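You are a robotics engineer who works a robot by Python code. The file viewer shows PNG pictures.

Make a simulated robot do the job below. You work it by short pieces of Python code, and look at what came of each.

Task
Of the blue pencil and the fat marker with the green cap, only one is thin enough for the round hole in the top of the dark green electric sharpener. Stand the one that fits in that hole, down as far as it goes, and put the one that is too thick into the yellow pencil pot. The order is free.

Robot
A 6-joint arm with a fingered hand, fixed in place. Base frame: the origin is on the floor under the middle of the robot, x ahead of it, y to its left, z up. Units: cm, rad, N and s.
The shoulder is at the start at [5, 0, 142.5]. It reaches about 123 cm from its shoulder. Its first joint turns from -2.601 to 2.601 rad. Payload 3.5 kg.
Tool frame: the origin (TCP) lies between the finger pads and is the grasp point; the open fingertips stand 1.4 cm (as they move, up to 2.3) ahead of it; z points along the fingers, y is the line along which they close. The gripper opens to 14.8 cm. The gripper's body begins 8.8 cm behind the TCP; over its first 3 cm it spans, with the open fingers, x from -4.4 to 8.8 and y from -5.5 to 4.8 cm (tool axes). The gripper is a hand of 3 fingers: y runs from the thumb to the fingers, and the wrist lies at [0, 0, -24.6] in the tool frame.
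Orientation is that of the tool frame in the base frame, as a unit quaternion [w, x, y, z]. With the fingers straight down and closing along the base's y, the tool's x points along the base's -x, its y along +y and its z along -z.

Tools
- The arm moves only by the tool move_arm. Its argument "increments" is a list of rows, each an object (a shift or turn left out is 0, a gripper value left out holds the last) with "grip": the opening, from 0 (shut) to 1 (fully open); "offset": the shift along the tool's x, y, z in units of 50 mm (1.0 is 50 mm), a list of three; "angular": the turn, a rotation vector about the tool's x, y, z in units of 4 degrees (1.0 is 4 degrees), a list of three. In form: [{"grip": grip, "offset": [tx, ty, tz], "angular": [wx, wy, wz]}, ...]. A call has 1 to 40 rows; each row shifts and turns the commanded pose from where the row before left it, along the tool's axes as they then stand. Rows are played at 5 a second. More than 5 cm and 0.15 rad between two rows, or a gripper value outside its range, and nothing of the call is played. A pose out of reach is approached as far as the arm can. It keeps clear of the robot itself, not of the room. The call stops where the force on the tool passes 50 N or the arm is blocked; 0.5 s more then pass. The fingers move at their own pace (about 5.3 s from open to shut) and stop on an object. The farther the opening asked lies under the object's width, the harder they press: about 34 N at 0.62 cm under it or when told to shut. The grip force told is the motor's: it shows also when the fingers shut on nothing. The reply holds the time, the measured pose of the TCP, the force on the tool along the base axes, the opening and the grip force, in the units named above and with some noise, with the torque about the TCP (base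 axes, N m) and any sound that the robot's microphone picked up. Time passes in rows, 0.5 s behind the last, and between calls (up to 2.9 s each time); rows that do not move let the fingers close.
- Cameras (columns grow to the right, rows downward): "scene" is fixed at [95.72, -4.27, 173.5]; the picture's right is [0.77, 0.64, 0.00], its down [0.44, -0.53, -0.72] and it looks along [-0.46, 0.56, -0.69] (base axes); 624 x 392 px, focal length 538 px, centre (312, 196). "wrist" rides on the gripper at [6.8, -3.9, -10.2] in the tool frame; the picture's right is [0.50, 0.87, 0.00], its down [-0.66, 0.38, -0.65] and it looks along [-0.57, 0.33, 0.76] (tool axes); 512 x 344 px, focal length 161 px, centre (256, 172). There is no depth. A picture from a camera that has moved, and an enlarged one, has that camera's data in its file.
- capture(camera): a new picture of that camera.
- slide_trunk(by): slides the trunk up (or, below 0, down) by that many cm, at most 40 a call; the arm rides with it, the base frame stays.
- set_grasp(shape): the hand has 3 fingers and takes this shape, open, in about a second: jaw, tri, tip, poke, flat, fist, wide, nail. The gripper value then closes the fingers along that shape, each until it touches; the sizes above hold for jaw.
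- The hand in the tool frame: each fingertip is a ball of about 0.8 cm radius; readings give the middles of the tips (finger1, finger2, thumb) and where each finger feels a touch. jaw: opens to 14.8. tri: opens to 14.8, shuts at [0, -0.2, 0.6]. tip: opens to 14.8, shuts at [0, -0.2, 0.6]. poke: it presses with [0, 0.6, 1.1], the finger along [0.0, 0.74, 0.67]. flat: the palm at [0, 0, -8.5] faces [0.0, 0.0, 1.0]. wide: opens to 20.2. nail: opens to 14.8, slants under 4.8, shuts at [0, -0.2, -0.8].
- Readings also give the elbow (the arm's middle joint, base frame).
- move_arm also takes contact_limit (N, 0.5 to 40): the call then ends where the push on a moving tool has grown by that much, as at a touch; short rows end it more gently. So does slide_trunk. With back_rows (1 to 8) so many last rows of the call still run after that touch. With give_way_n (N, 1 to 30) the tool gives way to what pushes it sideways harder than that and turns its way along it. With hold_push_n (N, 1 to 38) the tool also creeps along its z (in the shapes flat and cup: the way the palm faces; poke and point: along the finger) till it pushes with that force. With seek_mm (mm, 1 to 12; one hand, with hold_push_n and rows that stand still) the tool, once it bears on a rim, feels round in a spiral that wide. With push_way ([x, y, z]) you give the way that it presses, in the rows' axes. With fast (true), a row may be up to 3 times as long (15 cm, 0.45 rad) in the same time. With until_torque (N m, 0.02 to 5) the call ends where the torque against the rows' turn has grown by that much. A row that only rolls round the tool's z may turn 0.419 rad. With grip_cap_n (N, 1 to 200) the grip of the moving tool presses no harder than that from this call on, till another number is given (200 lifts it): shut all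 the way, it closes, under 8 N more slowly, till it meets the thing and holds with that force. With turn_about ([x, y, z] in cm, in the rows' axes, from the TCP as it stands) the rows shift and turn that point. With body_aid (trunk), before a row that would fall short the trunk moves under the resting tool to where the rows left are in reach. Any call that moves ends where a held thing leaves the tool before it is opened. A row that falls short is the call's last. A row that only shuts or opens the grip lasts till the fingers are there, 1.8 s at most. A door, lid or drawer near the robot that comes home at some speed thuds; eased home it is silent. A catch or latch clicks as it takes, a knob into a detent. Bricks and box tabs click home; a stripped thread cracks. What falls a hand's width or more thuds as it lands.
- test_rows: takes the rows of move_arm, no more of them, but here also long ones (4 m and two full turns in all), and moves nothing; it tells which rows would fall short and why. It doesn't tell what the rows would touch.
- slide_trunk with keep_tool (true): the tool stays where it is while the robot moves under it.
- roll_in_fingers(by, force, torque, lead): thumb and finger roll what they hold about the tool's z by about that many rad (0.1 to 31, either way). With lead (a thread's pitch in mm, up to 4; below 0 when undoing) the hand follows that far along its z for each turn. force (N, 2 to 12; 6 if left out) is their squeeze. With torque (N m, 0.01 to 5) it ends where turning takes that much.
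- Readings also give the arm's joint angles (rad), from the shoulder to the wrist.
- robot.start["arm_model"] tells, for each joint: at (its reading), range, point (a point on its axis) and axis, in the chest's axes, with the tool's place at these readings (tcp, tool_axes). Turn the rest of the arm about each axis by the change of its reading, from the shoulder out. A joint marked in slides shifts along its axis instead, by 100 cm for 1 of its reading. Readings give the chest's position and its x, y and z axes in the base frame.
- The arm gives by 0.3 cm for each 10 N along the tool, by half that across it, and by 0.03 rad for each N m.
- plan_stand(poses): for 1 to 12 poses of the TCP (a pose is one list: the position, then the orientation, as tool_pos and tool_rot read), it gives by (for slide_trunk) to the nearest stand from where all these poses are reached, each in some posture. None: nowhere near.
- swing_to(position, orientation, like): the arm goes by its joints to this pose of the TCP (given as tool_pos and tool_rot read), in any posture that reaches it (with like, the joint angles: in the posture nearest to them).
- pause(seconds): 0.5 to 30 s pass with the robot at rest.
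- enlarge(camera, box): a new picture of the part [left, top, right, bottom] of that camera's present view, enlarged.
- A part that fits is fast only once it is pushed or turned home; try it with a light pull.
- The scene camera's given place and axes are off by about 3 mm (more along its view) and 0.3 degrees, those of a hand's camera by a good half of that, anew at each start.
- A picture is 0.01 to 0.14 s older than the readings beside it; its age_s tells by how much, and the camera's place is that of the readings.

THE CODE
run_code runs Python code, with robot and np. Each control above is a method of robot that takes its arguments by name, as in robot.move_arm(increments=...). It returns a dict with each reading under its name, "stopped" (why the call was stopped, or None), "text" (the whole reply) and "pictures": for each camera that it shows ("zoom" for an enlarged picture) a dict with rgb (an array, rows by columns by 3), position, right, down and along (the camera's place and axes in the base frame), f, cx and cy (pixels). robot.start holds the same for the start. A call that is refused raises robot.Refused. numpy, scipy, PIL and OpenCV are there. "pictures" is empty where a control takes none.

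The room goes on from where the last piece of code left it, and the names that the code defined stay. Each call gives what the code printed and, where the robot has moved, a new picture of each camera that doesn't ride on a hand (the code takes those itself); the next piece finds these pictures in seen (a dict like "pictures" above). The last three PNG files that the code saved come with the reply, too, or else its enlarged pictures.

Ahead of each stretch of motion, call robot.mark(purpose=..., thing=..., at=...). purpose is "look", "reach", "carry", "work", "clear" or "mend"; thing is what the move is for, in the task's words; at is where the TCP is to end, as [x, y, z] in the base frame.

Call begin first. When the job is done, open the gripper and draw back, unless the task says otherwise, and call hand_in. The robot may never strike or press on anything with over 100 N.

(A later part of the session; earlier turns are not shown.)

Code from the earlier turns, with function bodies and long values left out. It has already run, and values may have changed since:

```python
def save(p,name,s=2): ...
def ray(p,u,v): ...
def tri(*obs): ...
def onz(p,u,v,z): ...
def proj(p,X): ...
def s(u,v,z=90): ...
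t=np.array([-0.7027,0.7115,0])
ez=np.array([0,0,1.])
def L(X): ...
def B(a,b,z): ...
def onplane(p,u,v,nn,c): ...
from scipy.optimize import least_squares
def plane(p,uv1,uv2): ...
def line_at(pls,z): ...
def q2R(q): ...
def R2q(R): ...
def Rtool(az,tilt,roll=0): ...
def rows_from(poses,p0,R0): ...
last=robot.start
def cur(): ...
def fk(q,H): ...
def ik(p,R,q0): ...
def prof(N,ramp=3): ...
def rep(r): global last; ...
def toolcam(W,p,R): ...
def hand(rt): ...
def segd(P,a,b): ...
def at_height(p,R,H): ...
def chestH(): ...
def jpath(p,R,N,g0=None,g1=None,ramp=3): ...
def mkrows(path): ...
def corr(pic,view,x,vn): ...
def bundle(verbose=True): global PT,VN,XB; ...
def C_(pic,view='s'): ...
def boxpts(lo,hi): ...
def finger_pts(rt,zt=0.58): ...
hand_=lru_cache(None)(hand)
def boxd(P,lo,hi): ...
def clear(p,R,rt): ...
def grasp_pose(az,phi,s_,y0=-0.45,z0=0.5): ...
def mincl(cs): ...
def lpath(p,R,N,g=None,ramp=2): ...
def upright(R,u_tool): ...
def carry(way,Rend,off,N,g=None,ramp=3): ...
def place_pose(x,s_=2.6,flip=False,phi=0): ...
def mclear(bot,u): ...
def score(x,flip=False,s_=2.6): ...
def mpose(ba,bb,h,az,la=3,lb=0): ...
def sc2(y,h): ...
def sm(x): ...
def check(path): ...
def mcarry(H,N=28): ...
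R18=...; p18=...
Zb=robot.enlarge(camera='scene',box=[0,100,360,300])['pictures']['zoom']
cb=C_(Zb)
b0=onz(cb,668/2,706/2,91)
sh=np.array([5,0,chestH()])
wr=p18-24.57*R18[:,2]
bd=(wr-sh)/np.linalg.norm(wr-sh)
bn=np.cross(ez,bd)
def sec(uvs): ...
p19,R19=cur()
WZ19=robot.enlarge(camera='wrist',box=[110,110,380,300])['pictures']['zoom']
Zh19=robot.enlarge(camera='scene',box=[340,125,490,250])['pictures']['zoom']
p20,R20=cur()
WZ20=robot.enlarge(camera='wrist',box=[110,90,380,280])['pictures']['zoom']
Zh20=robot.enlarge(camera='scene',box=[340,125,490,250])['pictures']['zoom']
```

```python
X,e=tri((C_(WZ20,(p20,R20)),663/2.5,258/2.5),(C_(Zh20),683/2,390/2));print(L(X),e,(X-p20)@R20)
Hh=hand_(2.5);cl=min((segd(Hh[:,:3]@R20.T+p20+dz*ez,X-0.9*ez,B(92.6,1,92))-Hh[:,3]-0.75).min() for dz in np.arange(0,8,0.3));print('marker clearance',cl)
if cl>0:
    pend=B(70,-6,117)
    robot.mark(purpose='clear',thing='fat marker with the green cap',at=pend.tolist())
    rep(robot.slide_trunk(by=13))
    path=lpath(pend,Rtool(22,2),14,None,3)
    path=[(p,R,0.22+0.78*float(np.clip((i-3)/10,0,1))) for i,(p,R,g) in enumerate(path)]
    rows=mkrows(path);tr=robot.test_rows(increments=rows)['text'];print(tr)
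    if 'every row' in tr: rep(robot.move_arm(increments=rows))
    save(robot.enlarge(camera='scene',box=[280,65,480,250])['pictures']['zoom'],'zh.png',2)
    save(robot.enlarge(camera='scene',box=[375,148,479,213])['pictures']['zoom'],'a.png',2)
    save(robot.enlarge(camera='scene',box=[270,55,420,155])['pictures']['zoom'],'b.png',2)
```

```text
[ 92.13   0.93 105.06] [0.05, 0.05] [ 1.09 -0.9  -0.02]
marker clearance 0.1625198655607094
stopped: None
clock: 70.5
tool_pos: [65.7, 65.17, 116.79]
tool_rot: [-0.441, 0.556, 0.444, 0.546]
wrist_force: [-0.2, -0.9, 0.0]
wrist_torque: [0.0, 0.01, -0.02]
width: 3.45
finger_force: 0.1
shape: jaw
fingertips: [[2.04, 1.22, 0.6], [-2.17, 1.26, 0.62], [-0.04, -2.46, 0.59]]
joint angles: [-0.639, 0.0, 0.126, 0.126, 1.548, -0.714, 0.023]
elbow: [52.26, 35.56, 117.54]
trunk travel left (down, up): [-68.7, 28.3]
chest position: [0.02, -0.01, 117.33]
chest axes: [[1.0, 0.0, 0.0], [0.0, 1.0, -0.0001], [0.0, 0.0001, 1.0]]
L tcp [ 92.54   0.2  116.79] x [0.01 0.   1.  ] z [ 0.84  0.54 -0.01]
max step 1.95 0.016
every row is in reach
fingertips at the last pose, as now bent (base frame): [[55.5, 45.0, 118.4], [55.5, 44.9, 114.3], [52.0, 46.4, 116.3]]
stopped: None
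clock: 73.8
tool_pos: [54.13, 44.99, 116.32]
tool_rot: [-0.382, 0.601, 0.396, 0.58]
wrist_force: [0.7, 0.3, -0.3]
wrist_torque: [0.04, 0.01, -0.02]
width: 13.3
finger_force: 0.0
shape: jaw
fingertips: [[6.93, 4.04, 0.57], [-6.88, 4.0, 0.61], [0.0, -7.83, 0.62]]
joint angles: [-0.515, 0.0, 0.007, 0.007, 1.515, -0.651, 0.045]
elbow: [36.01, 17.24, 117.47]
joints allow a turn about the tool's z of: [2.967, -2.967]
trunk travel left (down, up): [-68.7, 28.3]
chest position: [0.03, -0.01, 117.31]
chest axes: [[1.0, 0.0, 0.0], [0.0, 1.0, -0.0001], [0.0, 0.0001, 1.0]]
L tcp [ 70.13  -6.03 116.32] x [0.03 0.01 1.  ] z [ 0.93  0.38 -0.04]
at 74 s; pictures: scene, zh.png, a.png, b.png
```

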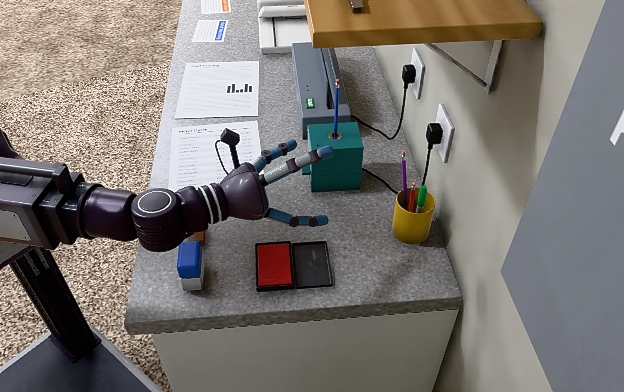

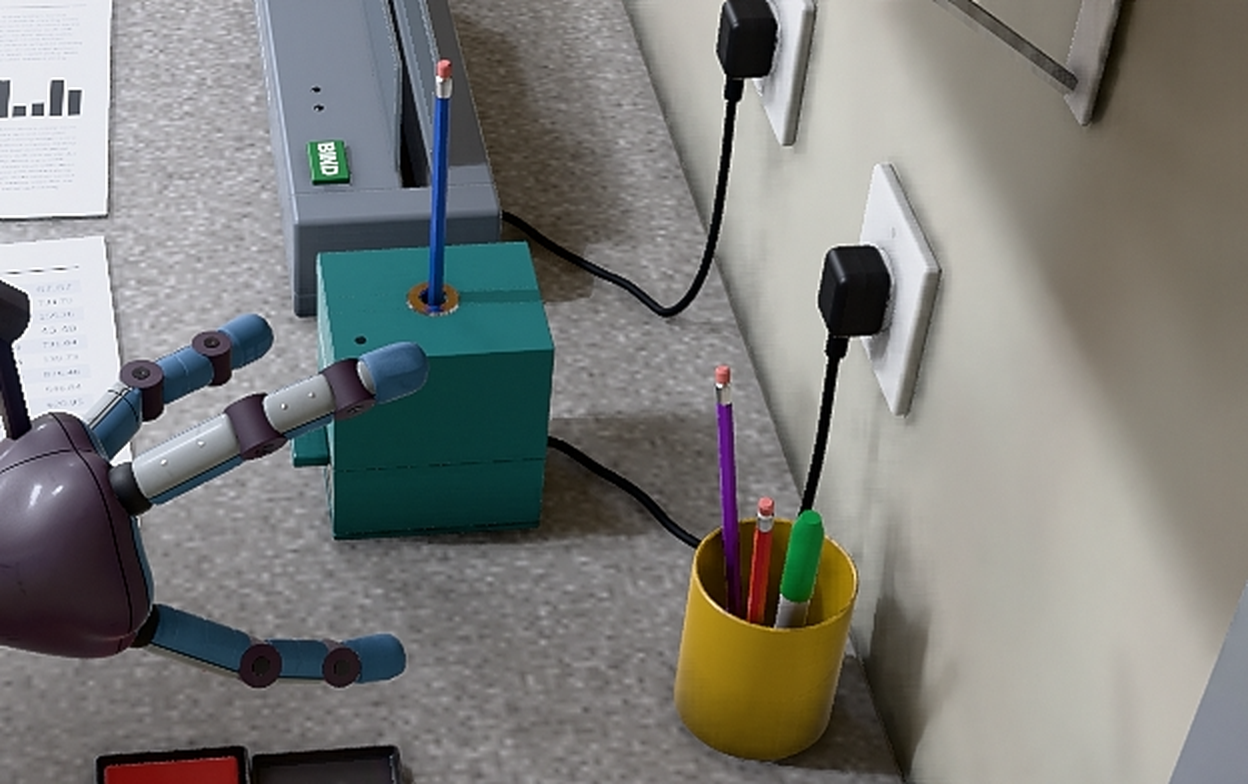

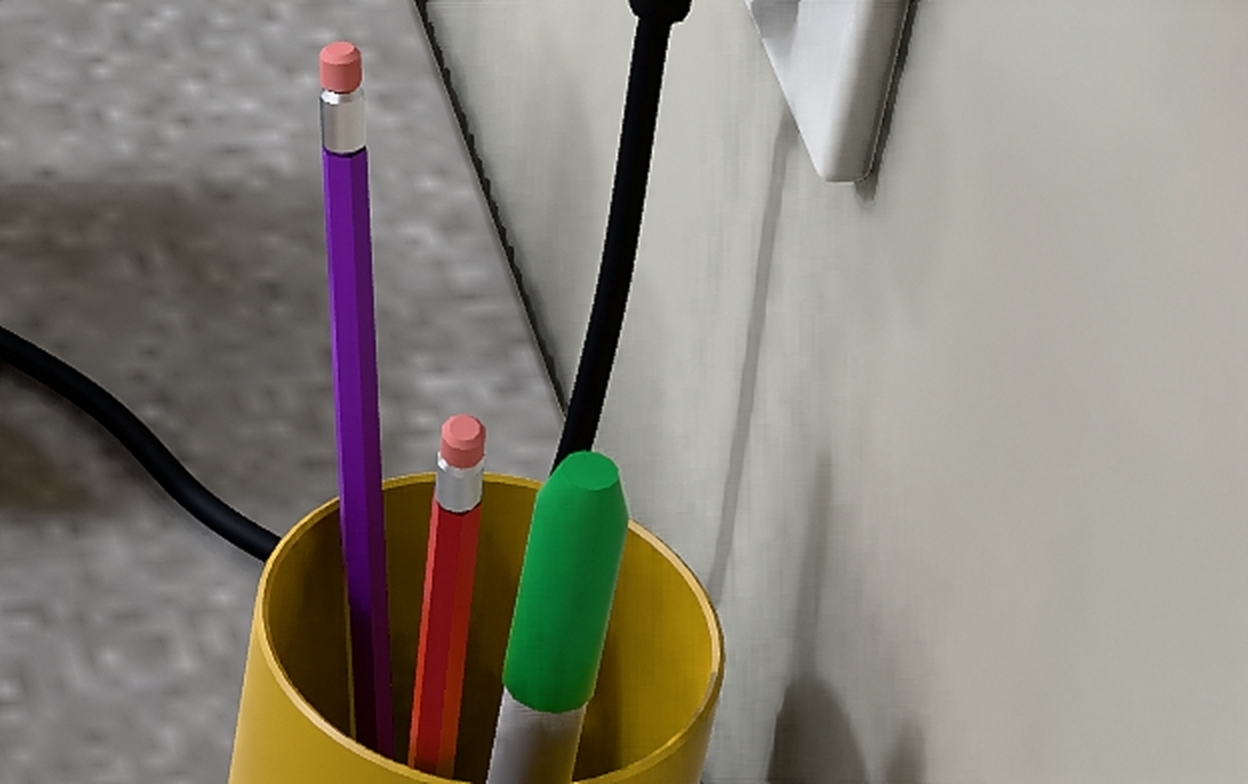

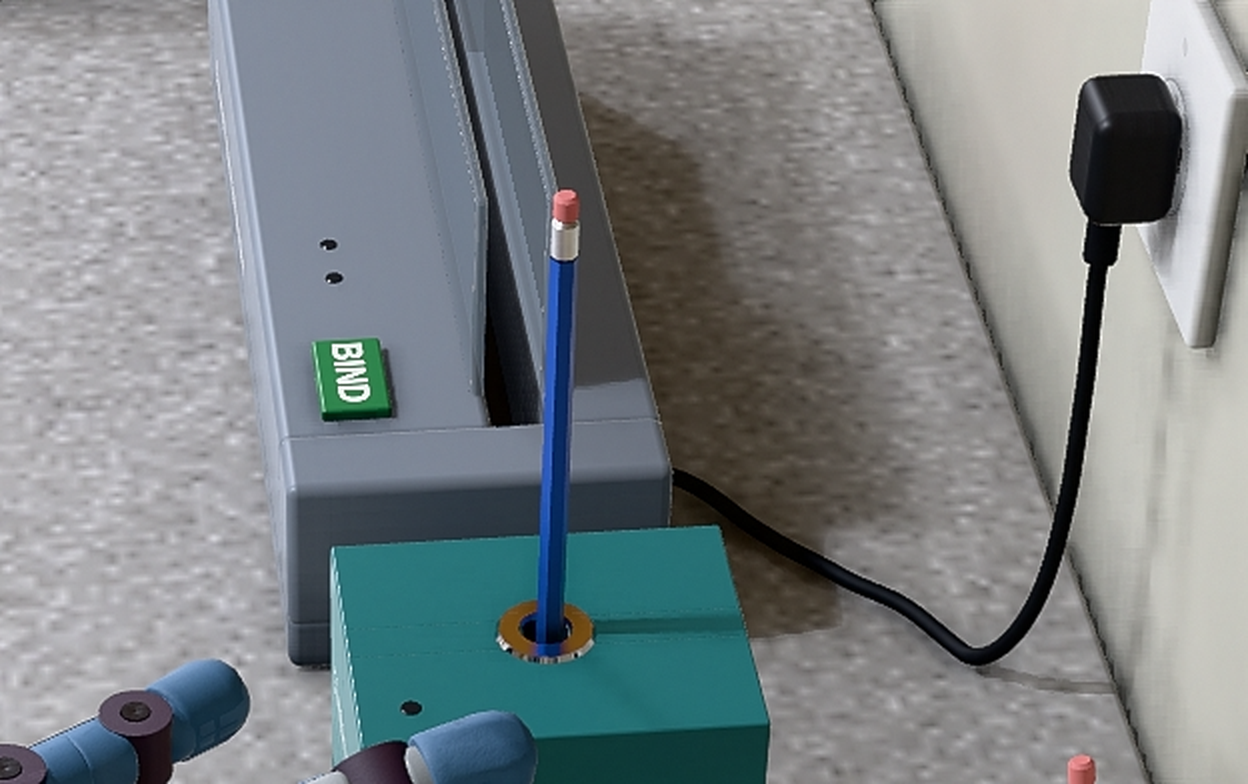

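Request:
hand_in()

```text
Handed in.
```

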